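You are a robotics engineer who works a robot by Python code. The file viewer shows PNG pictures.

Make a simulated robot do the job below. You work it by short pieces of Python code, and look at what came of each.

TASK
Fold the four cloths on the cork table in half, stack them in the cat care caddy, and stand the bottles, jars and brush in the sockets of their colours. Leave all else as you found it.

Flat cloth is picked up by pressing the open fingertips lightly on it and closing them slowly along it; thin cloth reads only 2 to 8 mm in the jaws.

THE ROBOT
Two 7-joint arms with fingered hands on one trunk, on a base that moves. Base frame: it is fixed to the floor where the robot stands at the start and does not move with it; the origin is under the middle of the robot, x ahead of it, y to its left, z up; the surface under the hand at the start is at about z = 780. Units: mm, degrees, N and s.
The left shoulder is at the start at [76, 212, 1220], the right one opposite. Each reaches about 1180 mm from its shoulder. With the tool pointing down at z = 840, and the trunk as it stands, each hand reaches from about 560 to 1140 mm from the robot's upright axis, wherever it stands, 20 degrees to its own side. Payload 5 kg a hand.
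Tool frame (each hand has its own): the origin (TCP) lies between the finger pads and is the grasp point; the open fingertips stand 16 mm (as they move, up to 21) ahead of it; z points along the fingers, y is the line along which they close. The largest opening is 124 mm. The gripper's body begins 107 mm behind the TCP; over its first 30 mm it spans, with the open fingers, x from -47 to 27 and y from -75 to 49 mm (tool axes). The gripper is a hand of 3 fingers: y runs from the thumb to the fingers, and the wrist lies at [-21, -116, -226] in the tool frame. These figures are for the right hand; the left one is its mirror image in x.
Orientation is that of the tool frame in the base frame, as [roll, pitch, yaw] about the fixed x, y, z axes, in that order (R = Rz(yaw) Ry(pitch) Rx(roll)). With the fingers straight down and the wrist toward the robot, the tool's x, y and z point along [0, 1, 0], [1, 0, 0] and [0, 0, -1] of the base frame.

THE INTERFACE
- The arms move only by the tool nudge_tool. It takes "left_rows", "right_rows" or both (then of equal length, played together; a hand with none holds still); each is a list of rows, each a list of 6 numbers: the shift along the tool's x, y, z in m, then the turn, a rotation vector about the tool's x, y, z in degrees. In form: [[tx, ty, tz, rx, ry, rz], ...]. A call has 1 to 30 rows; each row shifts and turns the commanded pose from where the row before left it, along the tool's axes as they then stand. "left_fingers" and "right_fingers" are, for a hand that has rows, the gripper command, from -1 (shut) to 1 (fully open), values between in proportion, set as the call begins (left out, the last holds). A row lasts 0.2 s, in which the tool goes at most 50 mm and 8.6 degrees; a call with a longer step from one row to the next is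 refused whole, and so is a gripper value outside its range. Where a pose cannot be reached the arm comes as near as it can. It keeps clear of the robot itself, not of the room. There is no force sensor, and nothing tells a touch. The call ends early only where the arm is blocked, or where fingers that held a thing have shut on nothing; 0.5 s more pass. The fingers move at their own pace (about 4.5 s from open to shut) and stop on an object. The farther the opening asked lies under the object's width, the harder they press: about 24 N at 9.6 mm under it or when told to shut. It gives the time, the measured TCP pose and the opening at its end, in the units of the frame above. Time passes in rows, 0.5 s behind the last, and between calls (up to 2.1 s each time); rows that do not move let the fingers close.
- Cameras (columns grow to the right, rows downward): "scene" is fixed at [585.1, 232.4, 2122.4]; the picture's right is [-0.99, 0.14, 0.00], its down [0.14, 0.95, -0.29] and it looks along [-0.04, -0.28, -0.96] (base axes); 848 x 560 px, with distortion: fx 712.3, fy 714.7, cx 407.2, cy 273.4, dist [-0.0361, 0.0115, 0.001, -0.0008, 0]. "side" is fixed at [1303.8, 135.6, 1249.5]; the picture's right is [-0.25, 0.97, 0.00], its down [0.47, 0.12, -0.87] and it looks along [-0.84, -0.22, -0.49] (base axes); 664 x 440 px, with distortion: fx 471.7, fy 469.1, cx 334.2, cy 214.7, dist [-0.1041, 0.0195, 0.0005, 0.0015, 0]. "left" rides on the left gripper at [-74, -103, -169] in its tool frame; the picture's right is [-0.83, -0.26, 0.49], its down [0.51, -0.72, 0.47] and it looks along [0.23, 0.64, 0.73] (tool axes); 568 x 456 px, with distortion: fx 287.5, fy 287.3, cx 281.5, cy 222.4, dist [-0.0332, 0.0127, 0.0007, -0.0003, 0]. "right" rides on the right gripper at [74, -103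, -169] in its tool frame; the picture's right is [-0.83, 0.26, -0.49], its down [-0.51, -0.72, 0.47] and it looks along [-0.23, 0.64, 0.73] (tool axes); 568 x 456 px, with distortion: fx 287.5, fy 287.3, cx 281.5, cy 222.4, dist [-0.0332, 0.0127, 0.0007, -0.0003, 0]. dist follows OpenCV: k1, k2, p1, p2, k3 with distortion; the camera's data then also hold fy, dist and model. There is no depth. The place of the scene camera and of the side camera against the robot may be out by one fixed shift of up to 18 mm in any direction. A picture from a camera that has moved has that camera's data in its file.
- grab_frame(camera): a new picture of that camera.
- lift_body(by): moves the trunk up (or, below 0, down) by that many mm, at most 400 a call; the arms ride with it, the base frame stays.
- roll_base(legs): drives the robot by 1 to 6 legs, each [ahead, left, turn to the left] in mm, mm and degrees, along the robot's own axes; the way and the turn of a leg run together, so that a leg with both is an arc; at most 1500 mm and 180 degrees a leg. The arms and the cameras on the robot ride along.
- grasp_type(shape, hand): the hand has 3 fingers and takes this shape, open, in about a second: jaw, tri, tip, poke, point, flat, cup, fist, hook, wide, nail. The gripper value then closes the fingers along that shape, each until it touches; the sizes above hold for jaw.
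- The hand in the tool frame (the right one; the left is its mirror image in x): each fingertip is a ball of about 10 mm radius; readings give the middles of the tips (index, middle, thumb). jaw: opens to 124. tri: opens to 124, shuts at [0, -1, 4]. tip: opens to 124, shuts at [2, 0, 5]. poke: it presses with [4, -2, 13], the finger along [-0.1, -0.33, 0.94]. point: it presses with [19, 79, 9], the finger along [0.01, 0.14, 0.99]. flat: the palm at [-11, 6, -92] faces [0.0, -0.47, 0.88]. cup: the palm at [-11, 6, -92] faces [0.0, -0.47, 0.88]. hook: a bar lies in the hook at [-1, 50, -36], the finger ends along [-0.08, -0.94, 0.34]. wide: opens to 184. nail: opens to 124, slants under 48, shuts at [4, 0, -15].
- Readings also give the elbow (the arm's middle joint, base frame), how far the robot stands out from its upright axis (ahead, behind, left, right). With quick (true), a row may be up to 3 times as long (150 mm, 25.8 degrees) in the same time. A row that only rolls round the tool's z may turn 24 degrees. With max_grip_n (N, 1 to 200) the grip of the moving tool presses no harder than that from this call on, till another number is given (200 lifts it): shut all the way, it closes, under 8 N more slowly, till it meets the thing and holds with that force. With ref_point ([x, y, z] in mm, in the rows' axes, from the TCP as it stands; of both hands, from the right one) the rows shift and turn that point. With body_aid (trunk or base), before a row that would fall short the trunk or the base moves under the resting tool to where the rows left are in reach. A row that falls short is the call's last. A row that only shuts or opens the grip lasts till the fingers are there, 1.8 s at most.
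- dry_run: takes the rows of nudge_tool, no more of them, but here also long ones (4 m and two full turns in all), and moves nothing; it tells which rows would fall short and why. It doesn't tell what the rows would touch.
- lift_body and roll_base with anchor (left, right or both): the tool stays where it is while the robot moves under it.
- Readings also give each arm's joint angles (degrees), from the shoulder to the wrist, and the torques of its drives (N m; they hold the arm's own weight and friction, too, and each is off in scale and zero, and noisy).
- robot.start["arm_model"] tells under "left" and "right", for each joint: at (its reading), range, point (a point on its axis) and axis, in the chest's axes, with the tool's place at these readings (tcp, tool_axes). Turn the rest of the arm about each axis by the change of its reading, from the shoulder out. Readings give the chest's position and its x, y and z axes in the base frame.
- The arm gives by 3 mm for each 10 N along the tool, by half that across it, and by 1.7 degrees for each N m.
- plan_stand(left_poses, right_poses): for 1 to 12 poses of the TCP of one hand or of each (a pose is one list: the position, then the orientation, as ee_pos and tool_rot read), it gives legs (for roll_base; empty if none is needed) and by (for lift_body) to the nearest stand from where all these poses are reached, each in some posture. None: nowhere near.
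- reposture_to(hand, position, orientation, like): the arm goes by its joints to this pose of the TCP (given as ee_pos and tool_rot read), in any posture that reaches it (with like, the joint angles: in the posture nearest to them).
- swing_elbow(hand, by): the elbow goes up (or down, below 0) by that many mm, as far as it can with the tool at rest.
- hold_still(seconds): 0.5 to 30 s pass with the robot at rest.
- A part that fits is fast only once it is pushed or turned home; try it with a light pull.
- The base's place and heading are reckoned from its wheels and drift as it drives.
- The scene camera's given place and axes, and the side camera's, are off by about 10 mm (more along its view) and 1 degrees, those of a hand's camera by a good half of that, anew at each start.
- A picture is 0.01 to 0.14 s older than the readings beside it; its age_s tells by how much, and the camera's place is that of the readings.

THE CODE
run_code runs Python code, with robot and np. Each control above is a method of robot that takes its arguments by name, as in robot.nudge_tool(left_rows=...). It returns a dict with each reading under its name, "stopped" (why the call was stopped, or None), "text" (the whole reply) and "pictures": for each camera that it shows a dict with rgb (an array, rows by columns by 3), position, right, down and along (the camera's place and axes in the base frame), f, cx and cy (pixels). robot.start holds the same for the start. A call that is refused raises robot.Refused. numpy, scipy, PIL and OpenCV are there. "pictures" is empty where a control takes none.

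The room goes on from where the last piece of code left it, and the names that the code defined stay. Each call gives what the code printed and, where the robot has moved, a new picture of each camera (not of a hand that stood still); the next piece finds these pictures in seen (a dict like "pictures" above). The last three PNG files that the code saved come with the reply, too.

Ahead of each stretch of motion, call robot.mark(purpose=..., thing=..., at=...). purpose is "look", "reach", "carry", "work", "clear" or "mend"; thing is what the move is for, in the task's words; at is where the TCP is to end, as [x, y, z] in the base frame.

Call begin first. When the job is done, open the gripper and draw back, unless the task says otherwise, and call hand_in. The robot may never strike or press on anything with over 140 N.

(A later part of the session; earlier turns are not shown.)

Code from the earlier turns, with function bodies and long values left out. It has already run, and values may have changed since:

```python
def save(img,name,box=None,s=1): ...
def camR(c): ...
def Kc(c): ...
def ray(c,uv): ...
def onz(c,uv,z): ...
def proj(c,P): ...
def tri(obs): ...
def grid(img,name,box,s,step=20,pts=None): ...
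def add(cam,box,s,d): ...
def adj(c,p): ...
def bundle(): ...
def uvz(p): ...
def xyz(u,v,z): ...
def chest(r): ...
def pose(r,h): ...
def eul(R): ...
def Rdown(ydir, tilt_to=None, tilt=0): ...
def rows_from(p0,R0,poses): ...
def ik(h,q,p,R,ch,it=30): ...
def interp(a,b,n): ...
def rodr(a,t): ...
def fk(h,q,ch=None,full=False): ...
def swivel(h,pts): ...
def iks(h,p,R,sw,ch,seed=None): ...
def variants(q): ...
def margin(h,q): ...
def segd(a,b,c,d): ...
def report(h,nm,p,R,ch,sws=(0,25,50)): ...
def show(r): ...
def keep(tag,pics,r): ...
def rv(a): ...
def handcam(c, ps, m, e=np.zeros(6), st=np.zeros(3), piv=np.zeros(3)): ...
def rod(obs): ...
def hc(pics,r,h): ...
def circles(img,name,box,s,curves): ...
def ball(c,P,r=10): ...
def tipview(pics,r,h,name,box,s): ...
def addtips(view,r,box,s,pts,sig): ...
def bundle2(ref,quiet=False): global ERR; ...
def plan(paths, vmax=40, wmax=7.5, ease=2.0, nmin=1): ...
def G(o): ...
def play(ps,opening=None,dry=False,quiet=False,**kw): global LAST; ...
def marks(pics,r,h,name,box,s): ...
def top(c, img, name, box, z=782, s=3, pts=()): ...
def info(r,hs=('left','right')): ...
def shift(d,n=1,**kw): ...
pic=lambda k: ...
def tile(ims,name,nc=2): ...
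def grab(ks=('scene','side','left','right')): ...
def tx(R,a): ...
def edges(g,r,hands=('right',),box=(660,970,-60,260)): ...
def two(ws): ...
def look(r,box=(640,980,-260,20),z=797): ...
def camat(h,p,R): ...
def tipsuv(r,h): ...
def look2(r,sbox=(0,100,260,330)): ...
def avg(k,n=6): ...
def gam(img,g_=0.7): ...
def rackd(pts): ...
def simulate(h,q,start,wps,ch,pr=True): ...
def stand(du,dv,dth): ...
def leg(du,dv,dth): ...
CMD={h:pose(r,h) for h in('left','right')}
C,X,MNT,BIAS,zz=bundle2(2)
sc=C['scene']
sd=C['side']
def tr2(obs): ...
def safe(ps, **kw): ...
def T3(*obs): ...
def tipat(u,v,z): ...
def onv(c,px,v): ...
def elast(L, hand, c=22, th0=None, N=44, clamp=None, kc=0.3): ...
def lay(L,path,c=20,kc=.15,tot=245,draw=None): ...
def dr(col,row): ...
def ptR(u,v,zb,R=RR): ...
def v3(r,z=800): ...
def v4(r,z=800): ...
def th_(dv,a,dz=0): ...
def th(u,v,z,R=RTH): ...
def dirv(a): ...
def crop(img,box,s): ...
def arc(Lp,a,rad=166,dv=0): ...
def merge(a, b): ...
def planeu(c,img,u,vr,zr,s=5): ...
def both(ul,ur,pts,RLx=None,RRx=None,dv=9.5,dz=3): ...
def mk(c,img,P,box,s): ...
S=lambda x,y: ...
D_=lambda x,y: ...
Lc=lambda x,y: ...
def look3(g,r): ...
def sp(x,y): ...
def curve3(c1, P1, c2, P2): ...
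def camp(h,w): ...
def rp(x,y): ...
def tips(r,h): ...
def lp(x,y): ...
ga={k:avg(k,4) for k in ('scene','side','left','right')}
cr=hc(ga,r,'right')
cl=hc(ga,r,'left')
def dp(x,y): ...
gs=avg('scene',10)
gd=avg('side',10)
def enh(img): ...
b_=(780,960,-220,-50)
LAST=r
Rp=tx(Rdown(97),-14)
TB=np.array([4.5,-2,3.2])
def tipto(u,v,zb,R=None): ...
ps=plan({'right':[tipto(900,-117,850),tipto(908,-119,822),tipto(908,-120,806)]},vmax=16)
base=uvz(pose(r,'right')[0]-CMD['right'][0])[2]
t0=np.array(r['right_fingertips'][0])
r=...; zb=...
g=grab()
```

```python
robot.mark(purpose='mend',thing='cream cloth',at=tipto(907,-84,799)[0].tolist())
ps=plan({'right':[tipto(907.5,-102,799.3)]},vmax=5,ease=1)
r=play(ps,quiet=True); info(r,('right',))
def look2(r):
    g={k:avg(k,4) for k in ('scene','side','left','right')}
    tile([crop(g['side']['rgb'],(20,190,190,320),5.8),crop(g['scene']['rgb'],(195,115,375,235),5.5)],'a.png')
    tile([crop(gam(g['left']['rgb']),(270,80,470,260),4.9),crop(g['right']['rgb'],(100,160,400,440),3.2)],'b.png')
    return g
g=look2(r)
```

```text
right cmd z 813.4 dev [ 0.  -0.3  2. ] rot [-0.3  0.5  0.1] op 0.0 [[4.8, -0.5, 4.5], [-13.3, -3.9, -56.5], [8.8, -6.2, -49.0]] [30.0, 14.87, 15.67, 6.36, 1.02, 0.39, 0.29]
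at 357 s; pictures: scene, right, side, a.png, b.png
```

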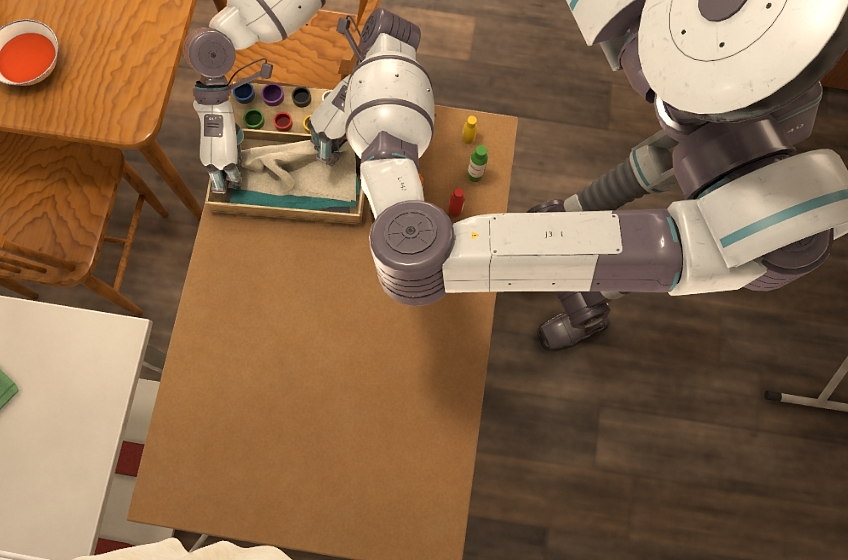

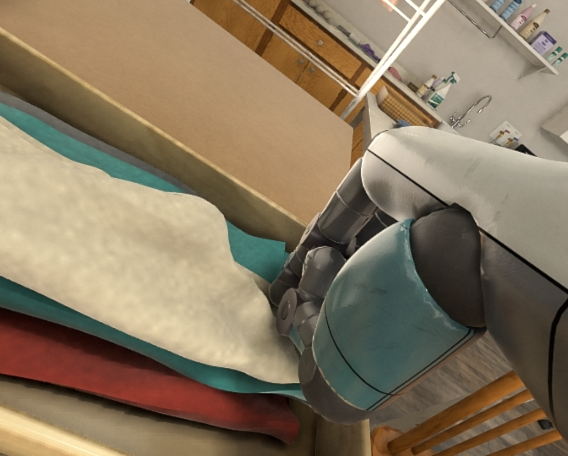

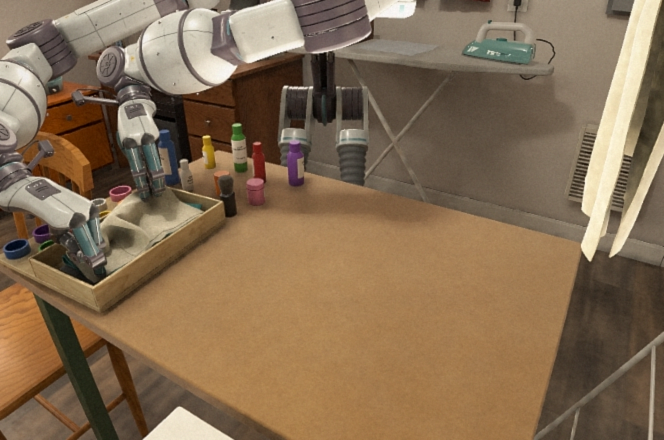

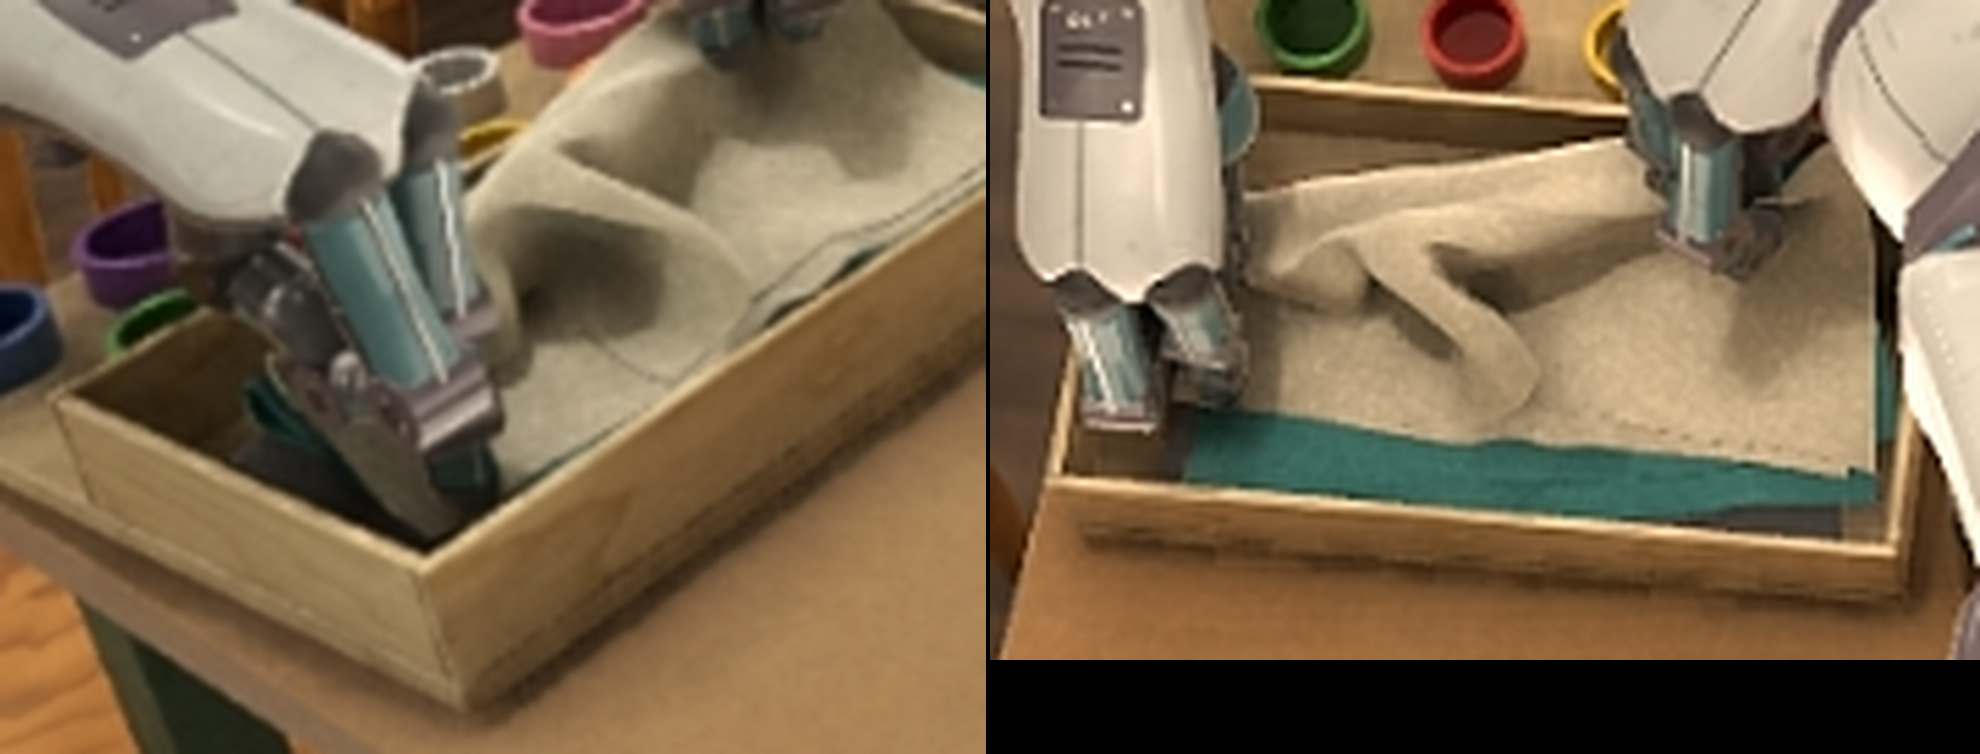

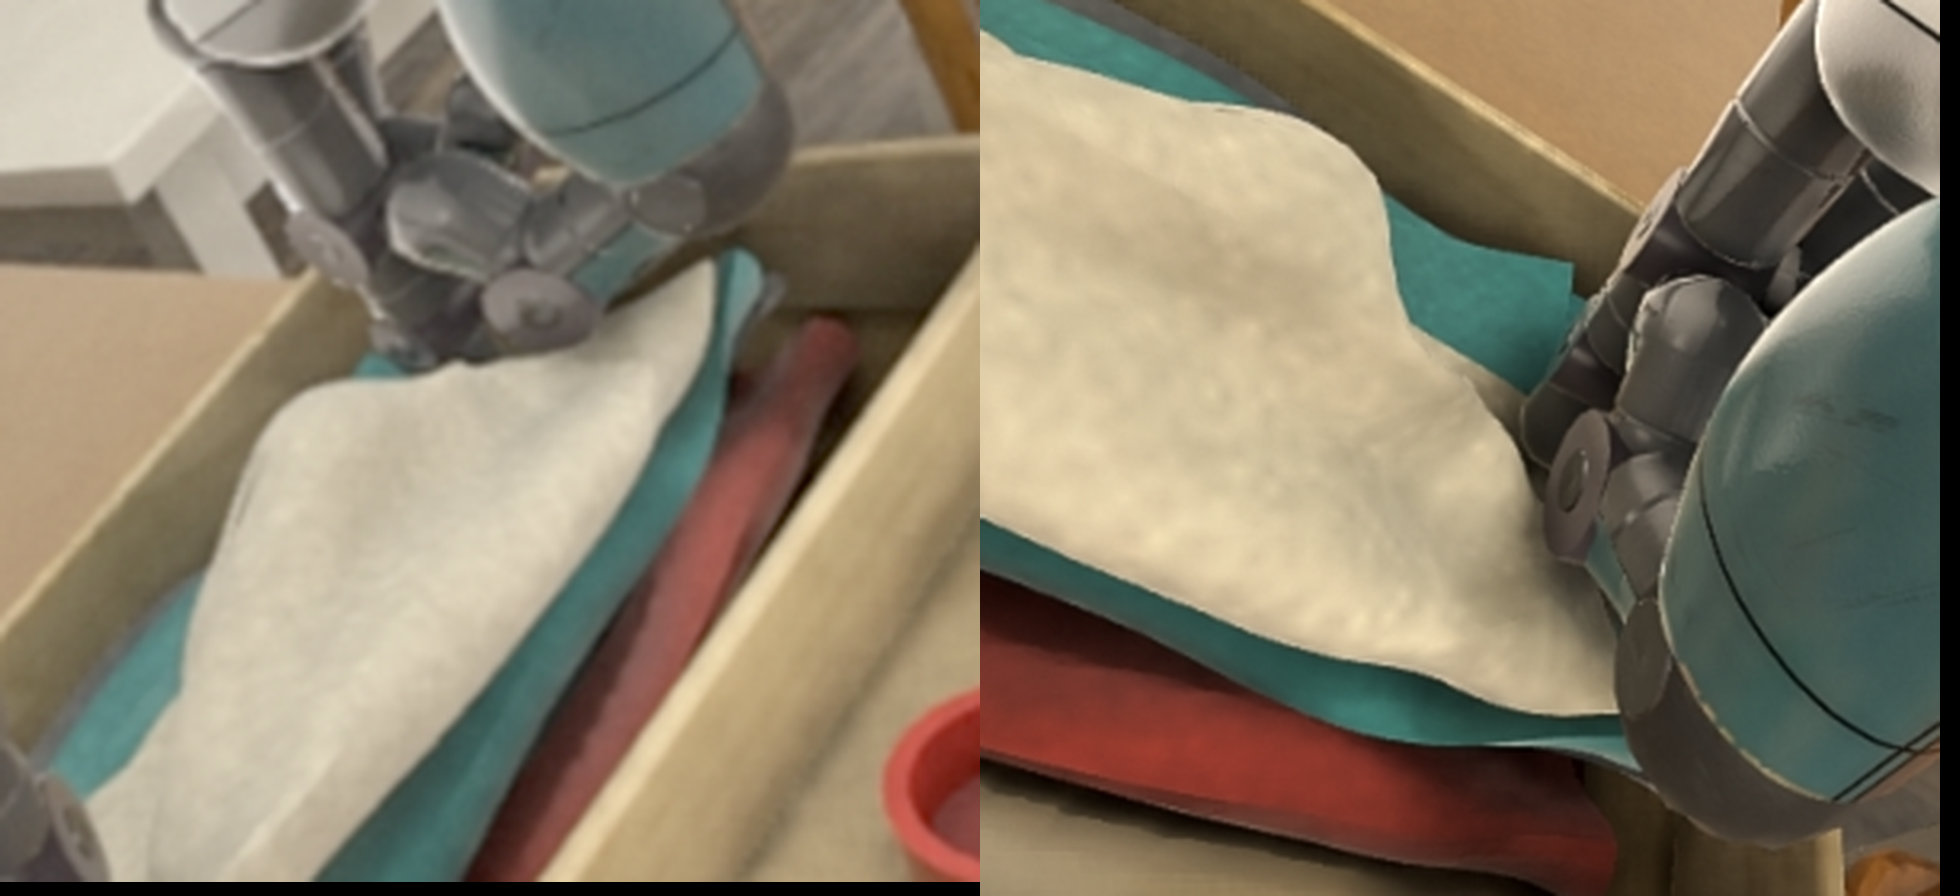

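```python
ch=chest(LAST)
Rq=CMD['left'][1]; p0=CMD['left'][0]
wl=[(xyz(731,-190,890),Rq),(xyz(690,-120,985),Rdown(55)),(xyz(585,120,1020),Rdown(35)),(xyz(500,320,1020),Rdown(25))]
simulate('left',np.array(LAST['left_joint angles']),CMD['left'],list(zip('abcd',wl)),ch)
a=[(p0+xyz(0,-2,2)*min(1,(k+1)/4),Rq) for k in range(5)]
old=CMD['left']; CMD['left']=a[-1]
b=plan({'left':wl},vmax=38)['left']; CMD['left']=old
c=plan({'right':[tipto(907.5,-107,799.5),tipto(907,-106,815),tipto(900,-95,870)]},vmax=9,ease=1)
ps=merge({'left':a+b},c)
play(ps,dry=True)
print(LAST['text'][-1500:])
```

```text
left a [ 118.  -16. -107.   94.   57. -115.  141.] err 0.0 elbow [ 534.   86. 1205.] rack 425
left b [ 118.    2.  -91.  110.   61. -114.  129.] err 0.0 elbow [ 492.  225. 1216.] rack 307
left c [ 108.   41.  -75.  135.   52. -105.   91.] err 0.0 elbow [ 260.  447. 1159.] rack 166
left d [101.  73. -67. 134.  60. -77.  58.] err 0.0 elbow [  -5.  489. 1184.] rack 188
dry 25 every row is in reach
t: 356.8
left_ee_pos: [647.6, -387.7, 854.9]
left_tool_rot: [166.1, 0.0, 134.8]
left_opening: 0.0
left_shape: jaw
left_fingertips: [[-8.8, 6.4, 6.5], [16.3, 2.3, 4.1], [-0.6, -12.0, 4.5]]
left_joint angles: [112.7, -14.5, -107.0, 92.7, 51.9, -115.4, 139.3]
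left_joint torques: [21.76, -9.12, 20.5, -2.11, -1.26, -1.0, 0.78]
left_elbow: [535.4, -63.9, 1166.1]
right_ee_pos: [841.5, -359.8, 815.4]
right_tool_rot: [165.7, -0.5, 170.0]
right_opening: 0.0
right_shape: poke
right_fingertips: [[4.8, -0.5, 4.5], [-13.3, -3.9, -56.5], [8.8, -6.2, -49.0]]
right_joint angles: [83.7, 57.9, -65.6, 84.3, 118.3, -51.4, -64.2]
right_joint torques: [30.0, 14.87, 15.67, 6.36, 1.02, 0.39, 0.29]
right_elbow: [458.1, -751.1, 1073.1]
right joints allow a turn about the tool's z of: [30.0, -130.0]
trunk travel left (down, up): [-417.0, 146.0]
robot x, y, heading: [30.6, -225.9, 11.5]
stands out: [810.0, 260.0, 290.0, 690.0]
chest position: [86.6, -213.9, 1231.5]
chest axes: [[0.8616, 0.1732, -0.4772], [-0.197, 0.9804, 0.0], [0.4679, 0.094, 0.8788]]
at 357 s; pictures: scene, side
```

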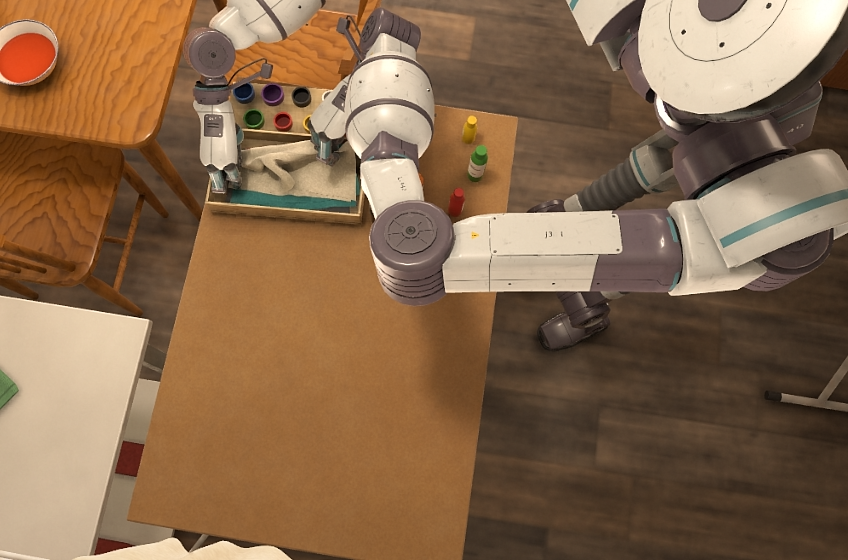

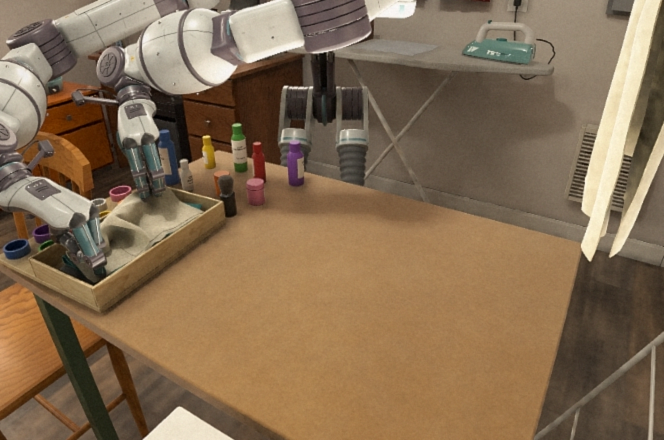

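```python
wl=[(xyz(731,-190,890),Rq),(xyz(690,-120,980),Rdown(55)),(xyz(630,10,1005),Rdown(42))]
old=CMD['left']; CMD['left']=a[-1]
b=plan({'left':wl},vmax=36)['left']; CMD['left']=old
ps=merge({'left':a+b},c)
robot.mark(purpose='clear',thing='cream cloth',at=xyz(630,10,1005).tolist())
r=safe(ps,opening={'left':24})
ga={k:avg(k,6) for k in ('scene','side','left','right')}
cr=hc(ga,r,'right'); cl=hc(ga,r,'left')
look3(ga,r)
```

```text
t 360.7 stopped None base [30.6, -225.9, 11.5] chest [86.8, -213.8, 1232.6]
  left [ 629.3   10.5 1006.7] dev [-0.7  0.5  1.7] [ 0.2 -0.1  0.2] open 25.5 q [132, 22, -101, 127, 64, -95, 119] elb [ 381.  358. 1323.]
  right [903.1 -91.  885. ] dev [ 0.7 -0.2  0.9] [-0.2  0.5  0.1] open 0.0 q [89, 60, -66, 89, 117, -53, -58] elb [ 661. -593. 1102.]
at 361 s; pictures: scene, right, left, side, a.png, b.png, c.png
```

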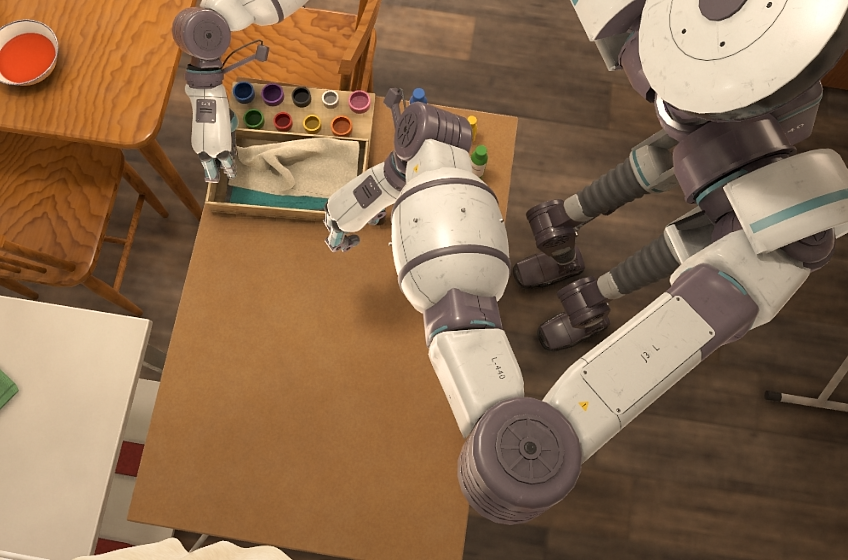

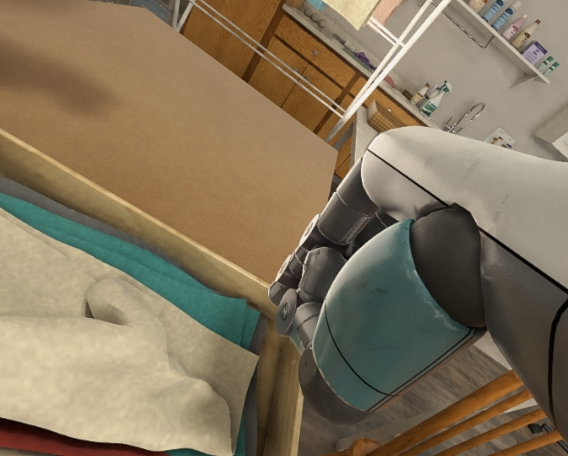

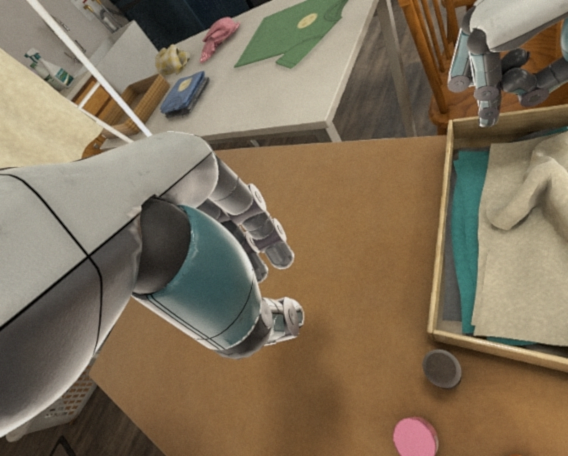

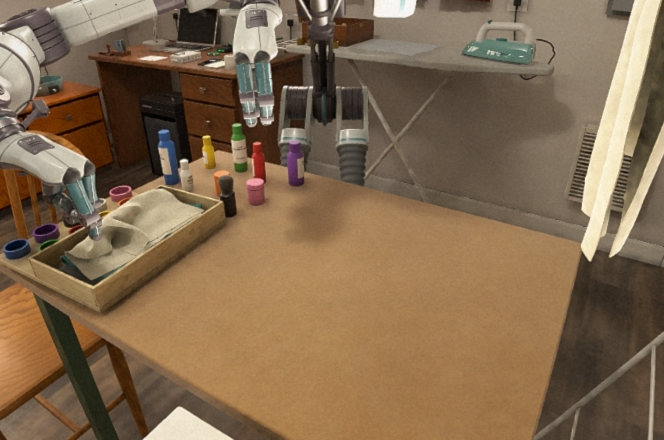

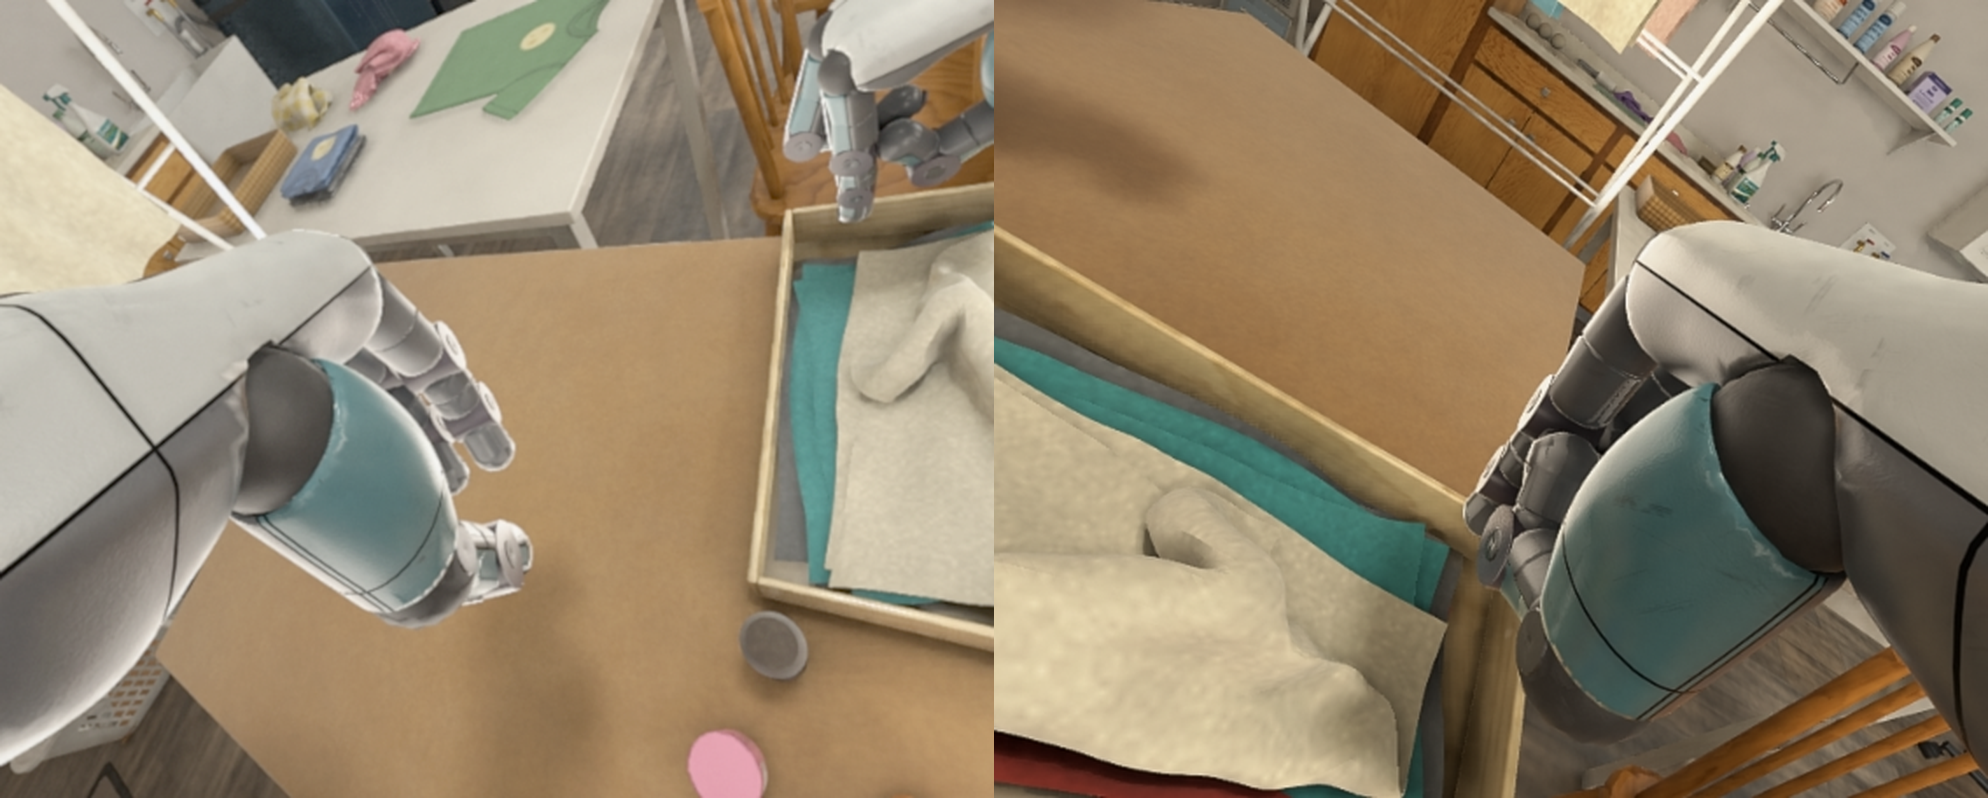

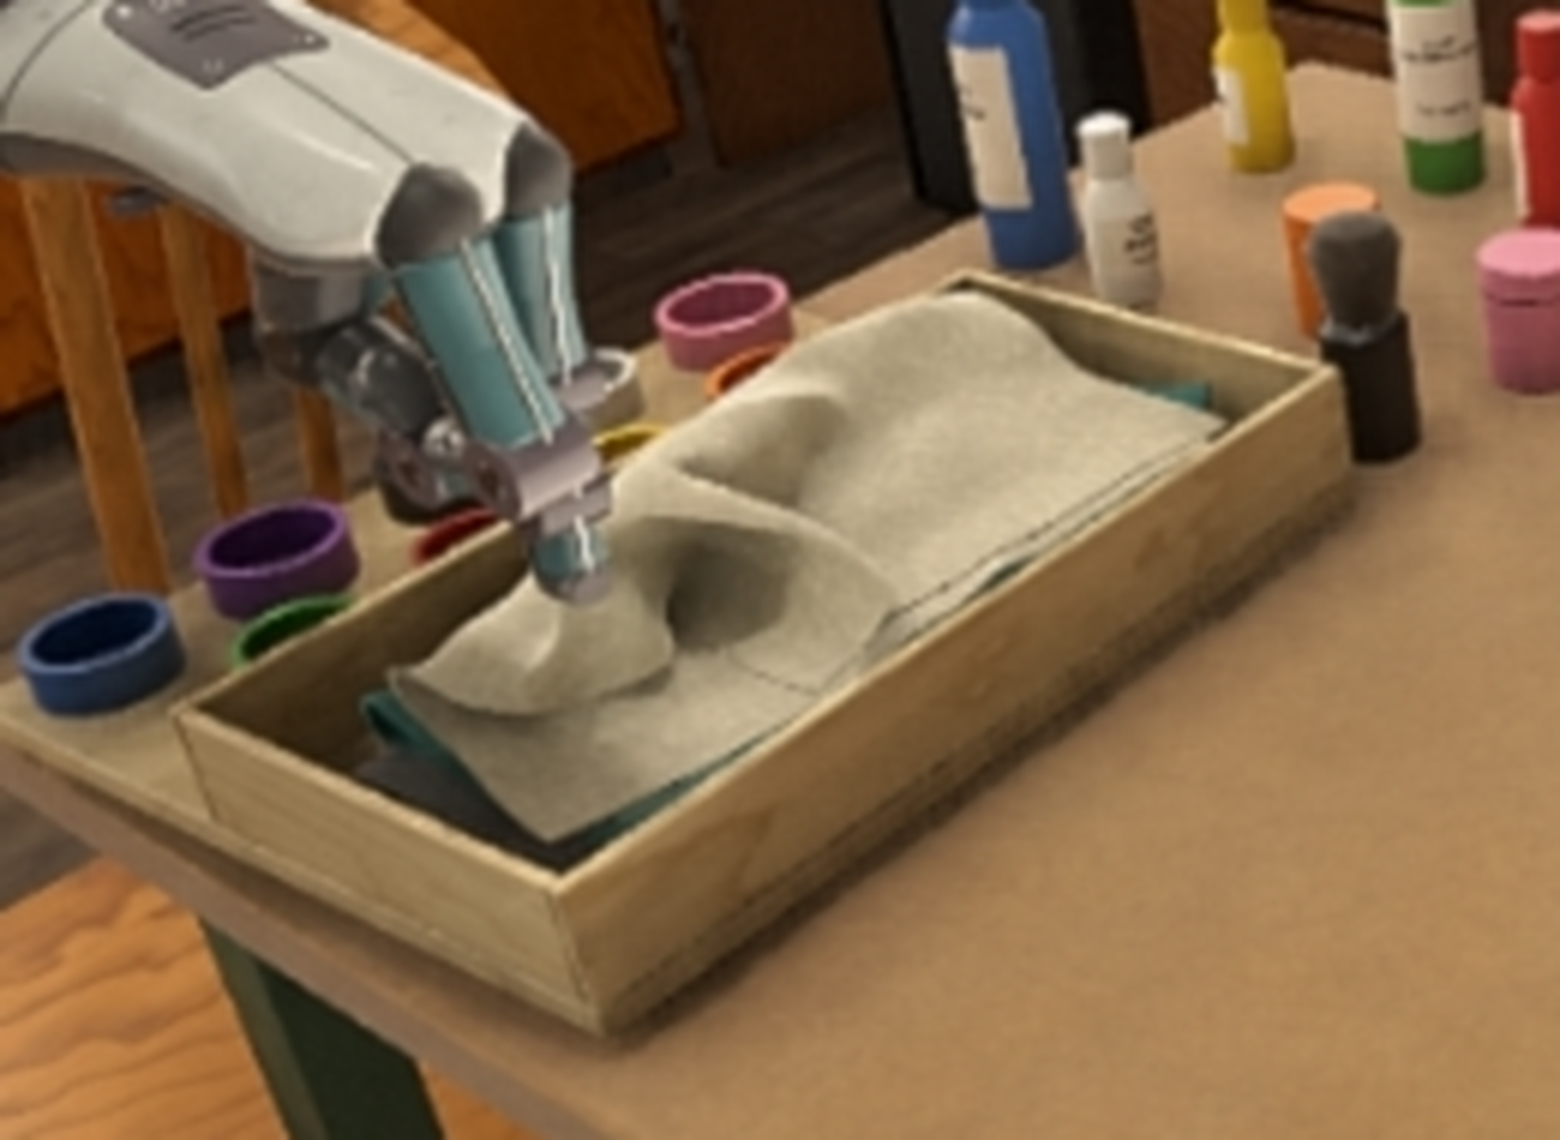

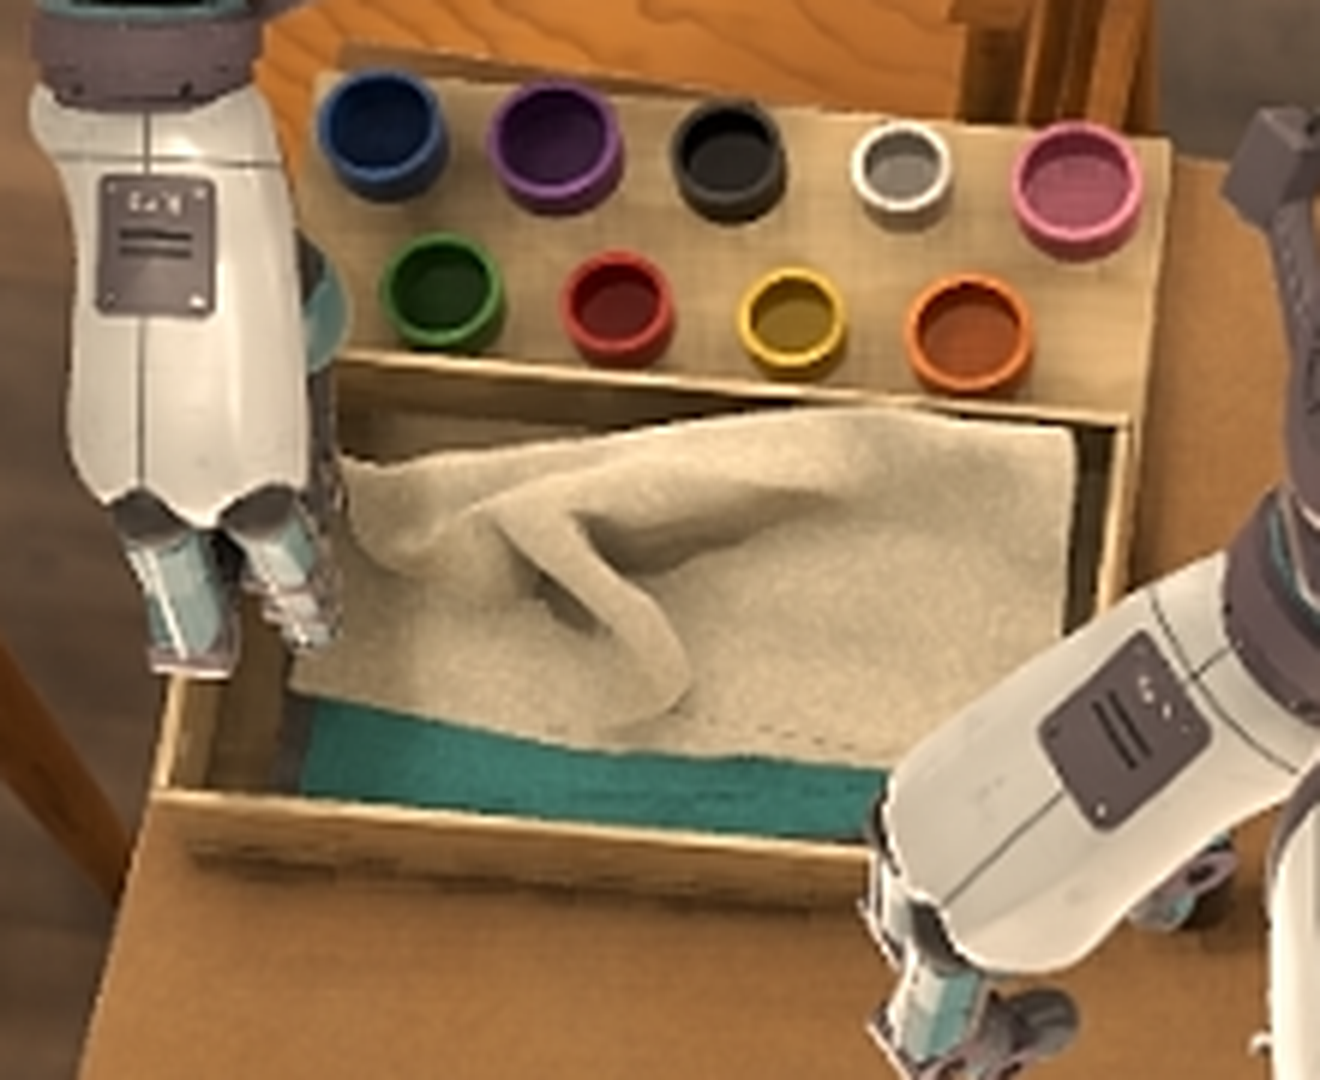

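```python
b_=(760,950,-210,-50)
def enh2(img,lo=90,k=2.2): return np.clip((img.astype(float)-lo)*k,0,255).astype(np.uint8)
tile([top(sc,enh2(ga['scene']['rgb'],90,1.7),None,b_,z=806,s=5.2),top(sd,enh2(ga['side']['rgb'],70,1.9),None,b_,z=806,s=5.2),top(cr,enh2(ga['right']['rgb']),None,b_,z=806,s=5.2),top(cl,enh2(gam(ga['left']['rgb']),110,2.2),None,b_,z=806,s=5.2)],'a.png')
tile([crop(enh2(ga['right']['rgb']),(0,240,270,456),3.7),crop(enh2(gam(ga['left']['rgb']),110),(440,120,568,260),6)],'b.png')
```

```text
at 361 s; pictures: a.png, b.png
```

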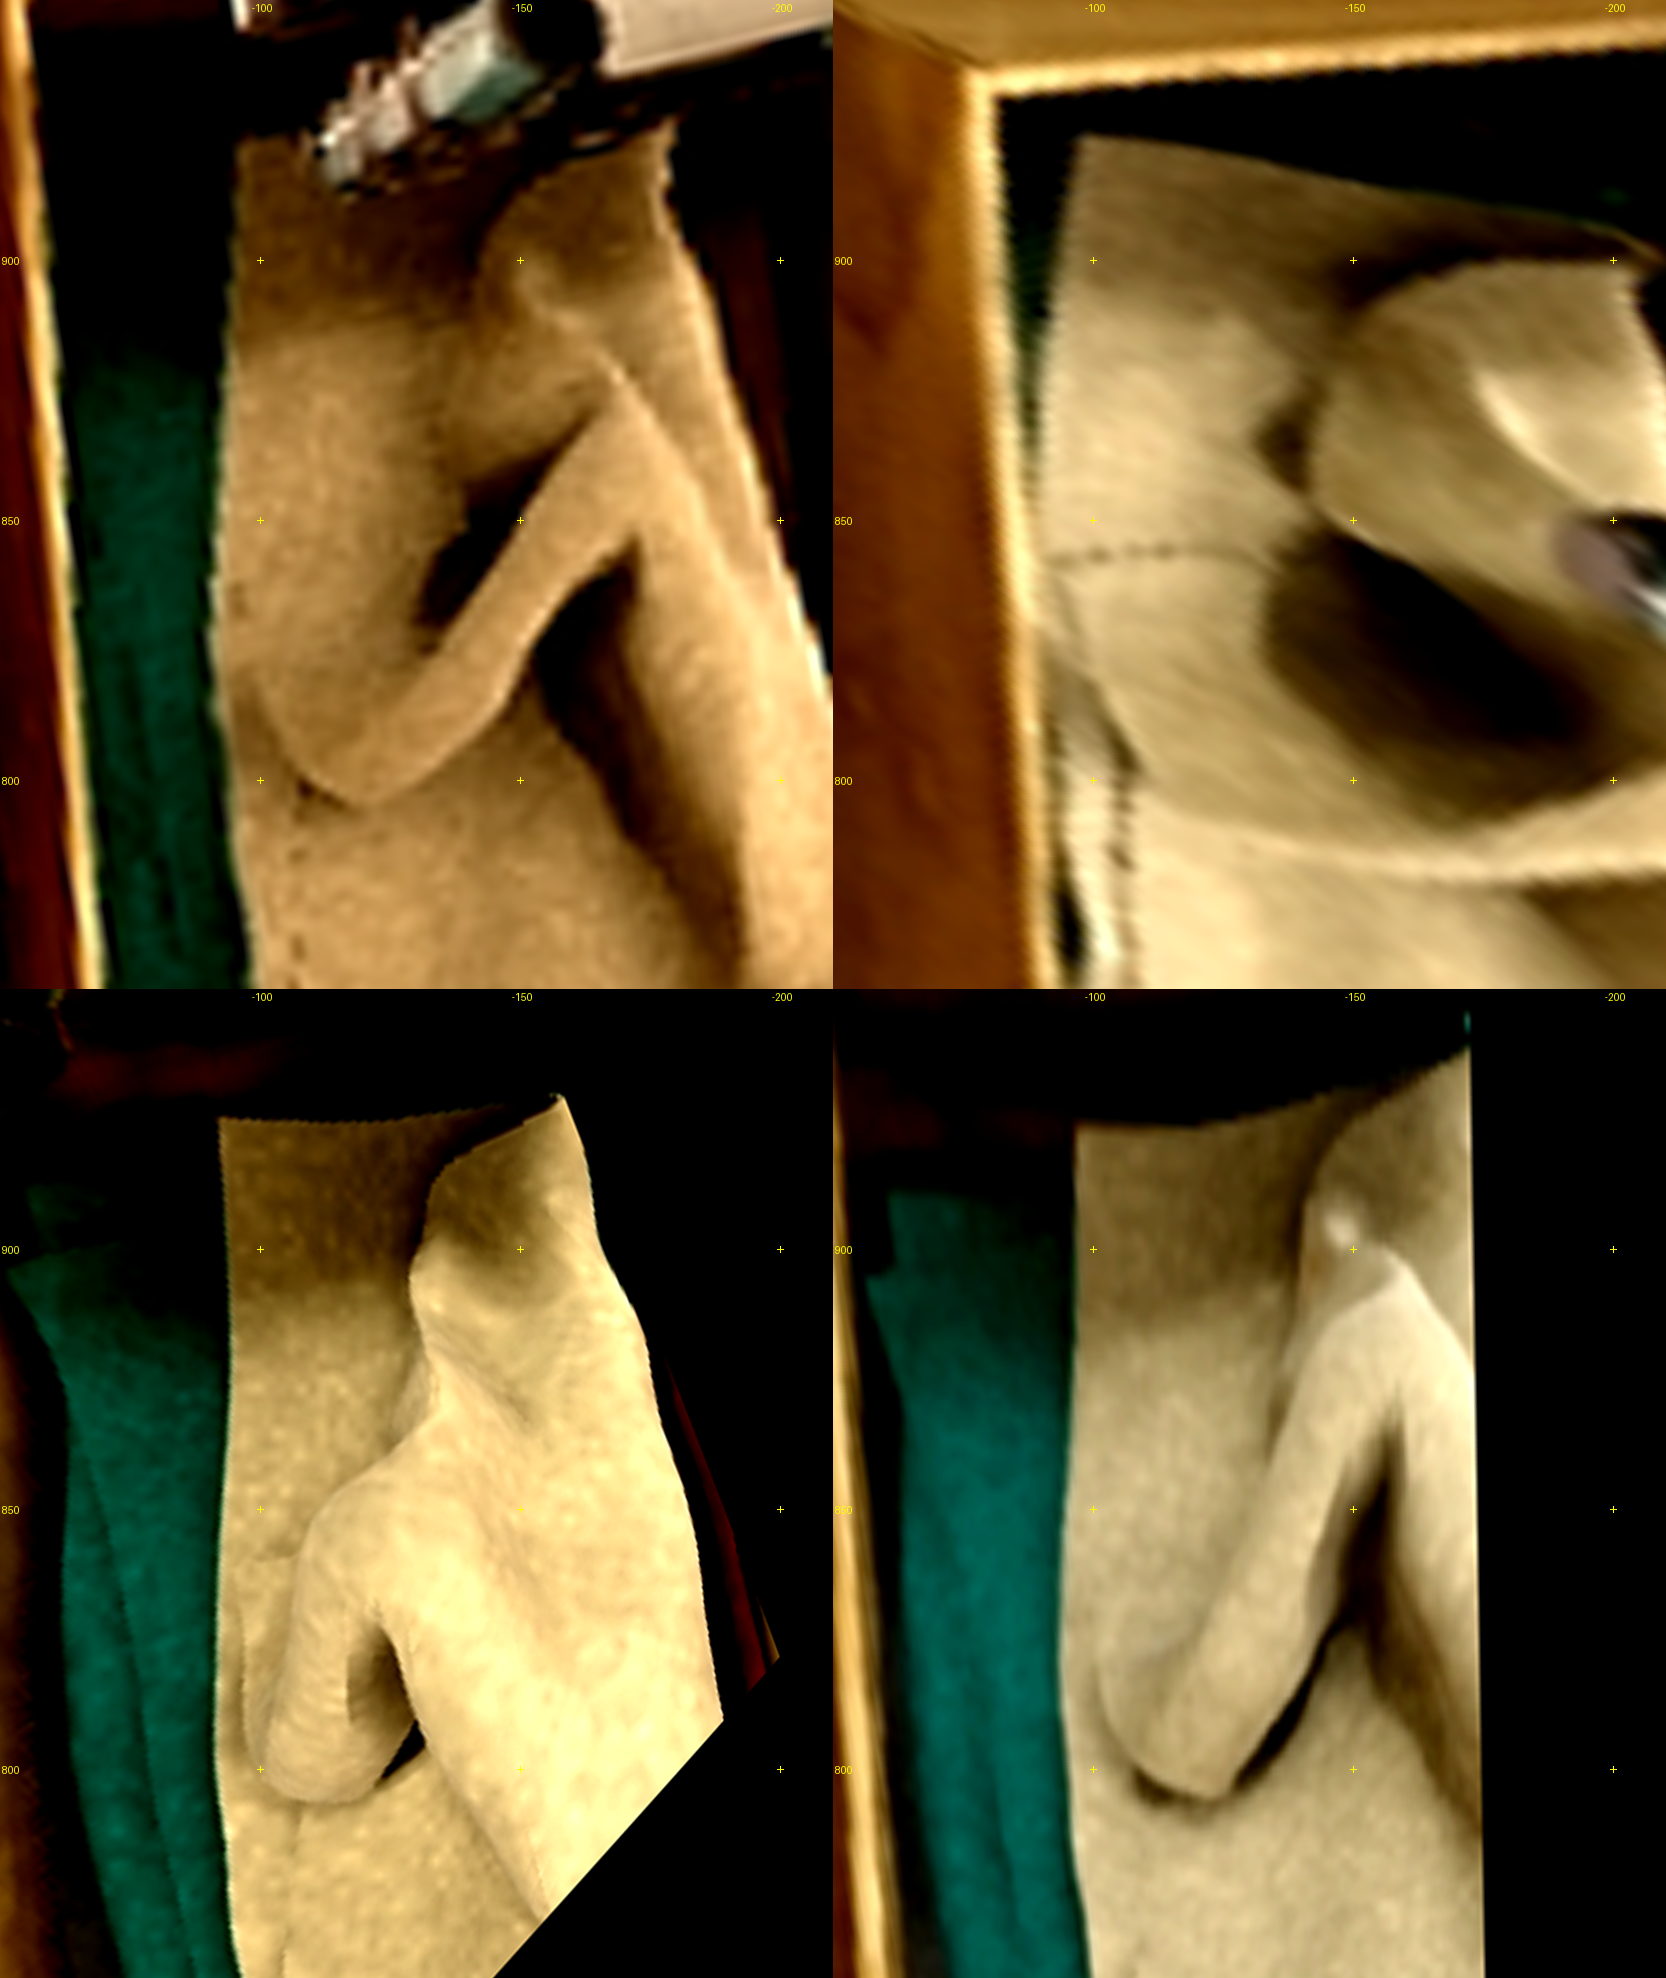

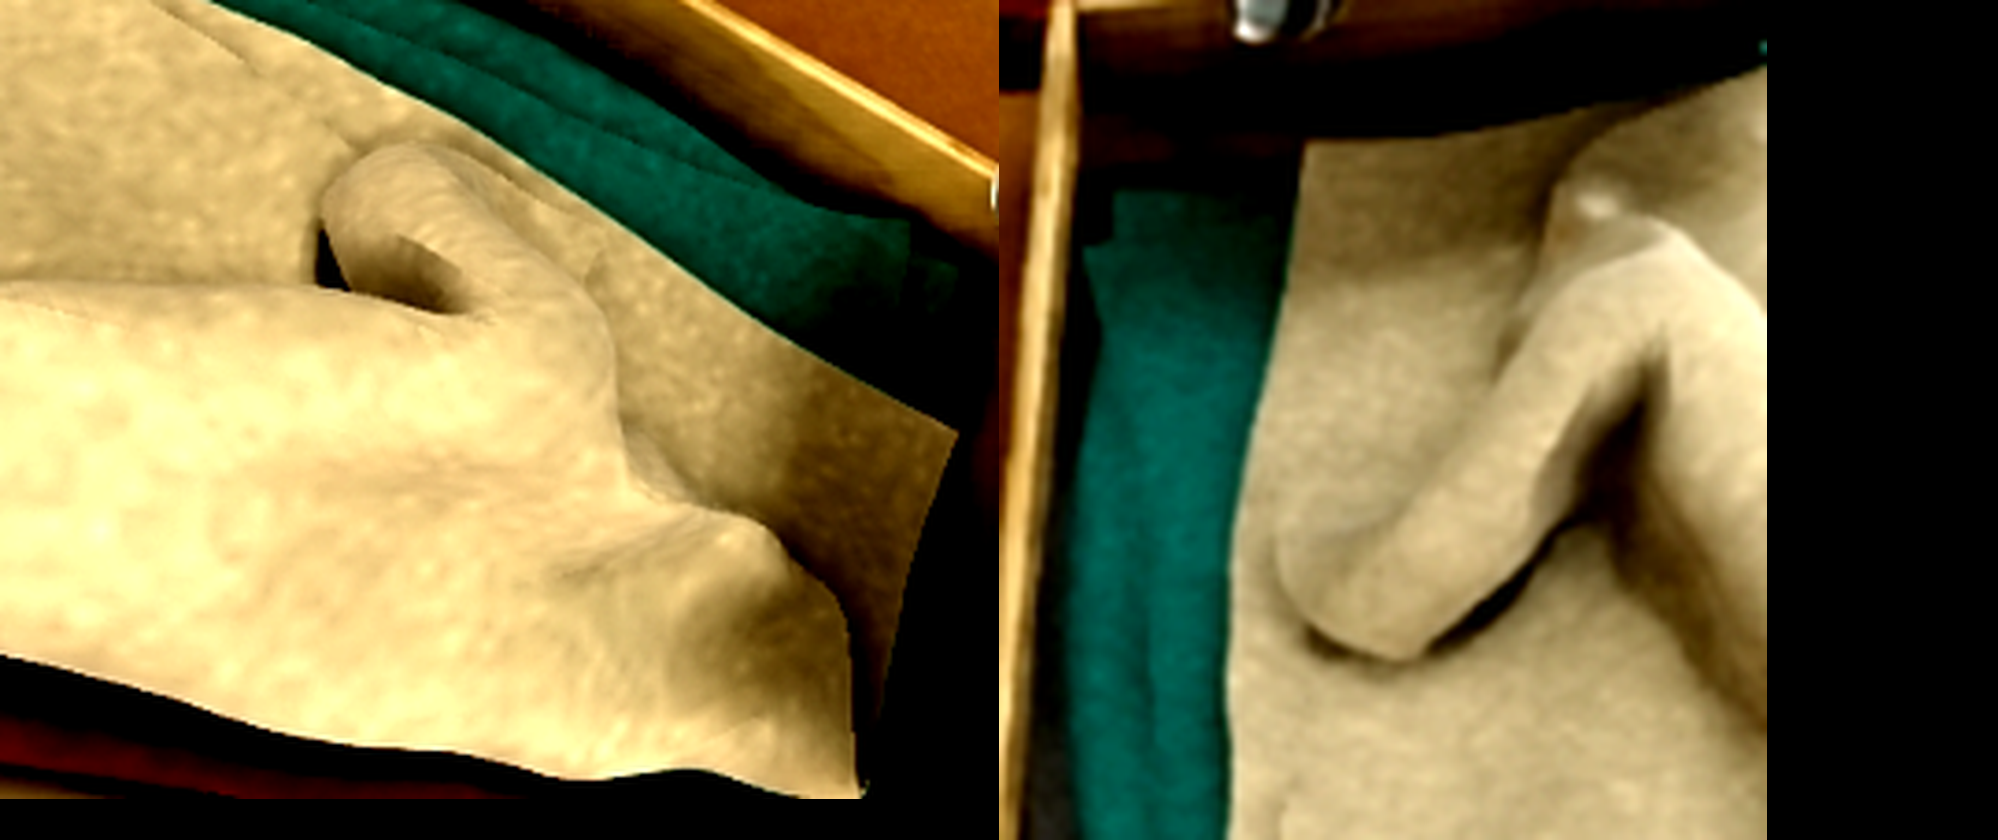

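```python
Rp=Rdown(97); TB=np.array([4.3,0,4.2])
wp=[tipto(830,-105,868),tipto(775,-118,840),tipto(773,-127,814),tipto(790,-128,811)]
a=plan({'right':wp},vmax=22)['right']
old=CMD['right']; CMD['right']=a[-1]
b=plan({'right':[tipto(820,-124,811),tipto(852,-113,810)]},vmax=9,ease=1)['right']; CMD['right']=old
ps={'right':a+b}
if play(ps,dry=True):
    robot.mark(purpose='mend',thing='cream cloth',at=b[-1][0].tolist())
    r=play(ps,quiet=True); info(r,('right',))
    g={k:avg(k,4) for k in ('scene','side','left','right')}
    tile([crop(g['side']['rgb'],(20,190,190,320),5.8),crop(g['scene']['rgb'],(195,115,375,235),5.5)],'a.png')
    tile([crop(gam(g['left']['rgb']),(420,100,568,280),5),crop(g['right']['rgb'],(100,180,400,440),3.4)],'b.png')
```

```text
dry 20 every row is in reach
  right cmd z 824.7 dev [ 0.7 -0.9  2.1] rot [-0.1 -0.   0.1] op 0.0 [[4.5, 1.0, 3.7], [-13.3, -3.9, -56.5], [8.8, -6.2, -49.0]] [29.94, 11.33, 16.93, 6.2, 0.81, 0.77, 0.2]
at 365 s; pictures: scene, right, side, a.png
```

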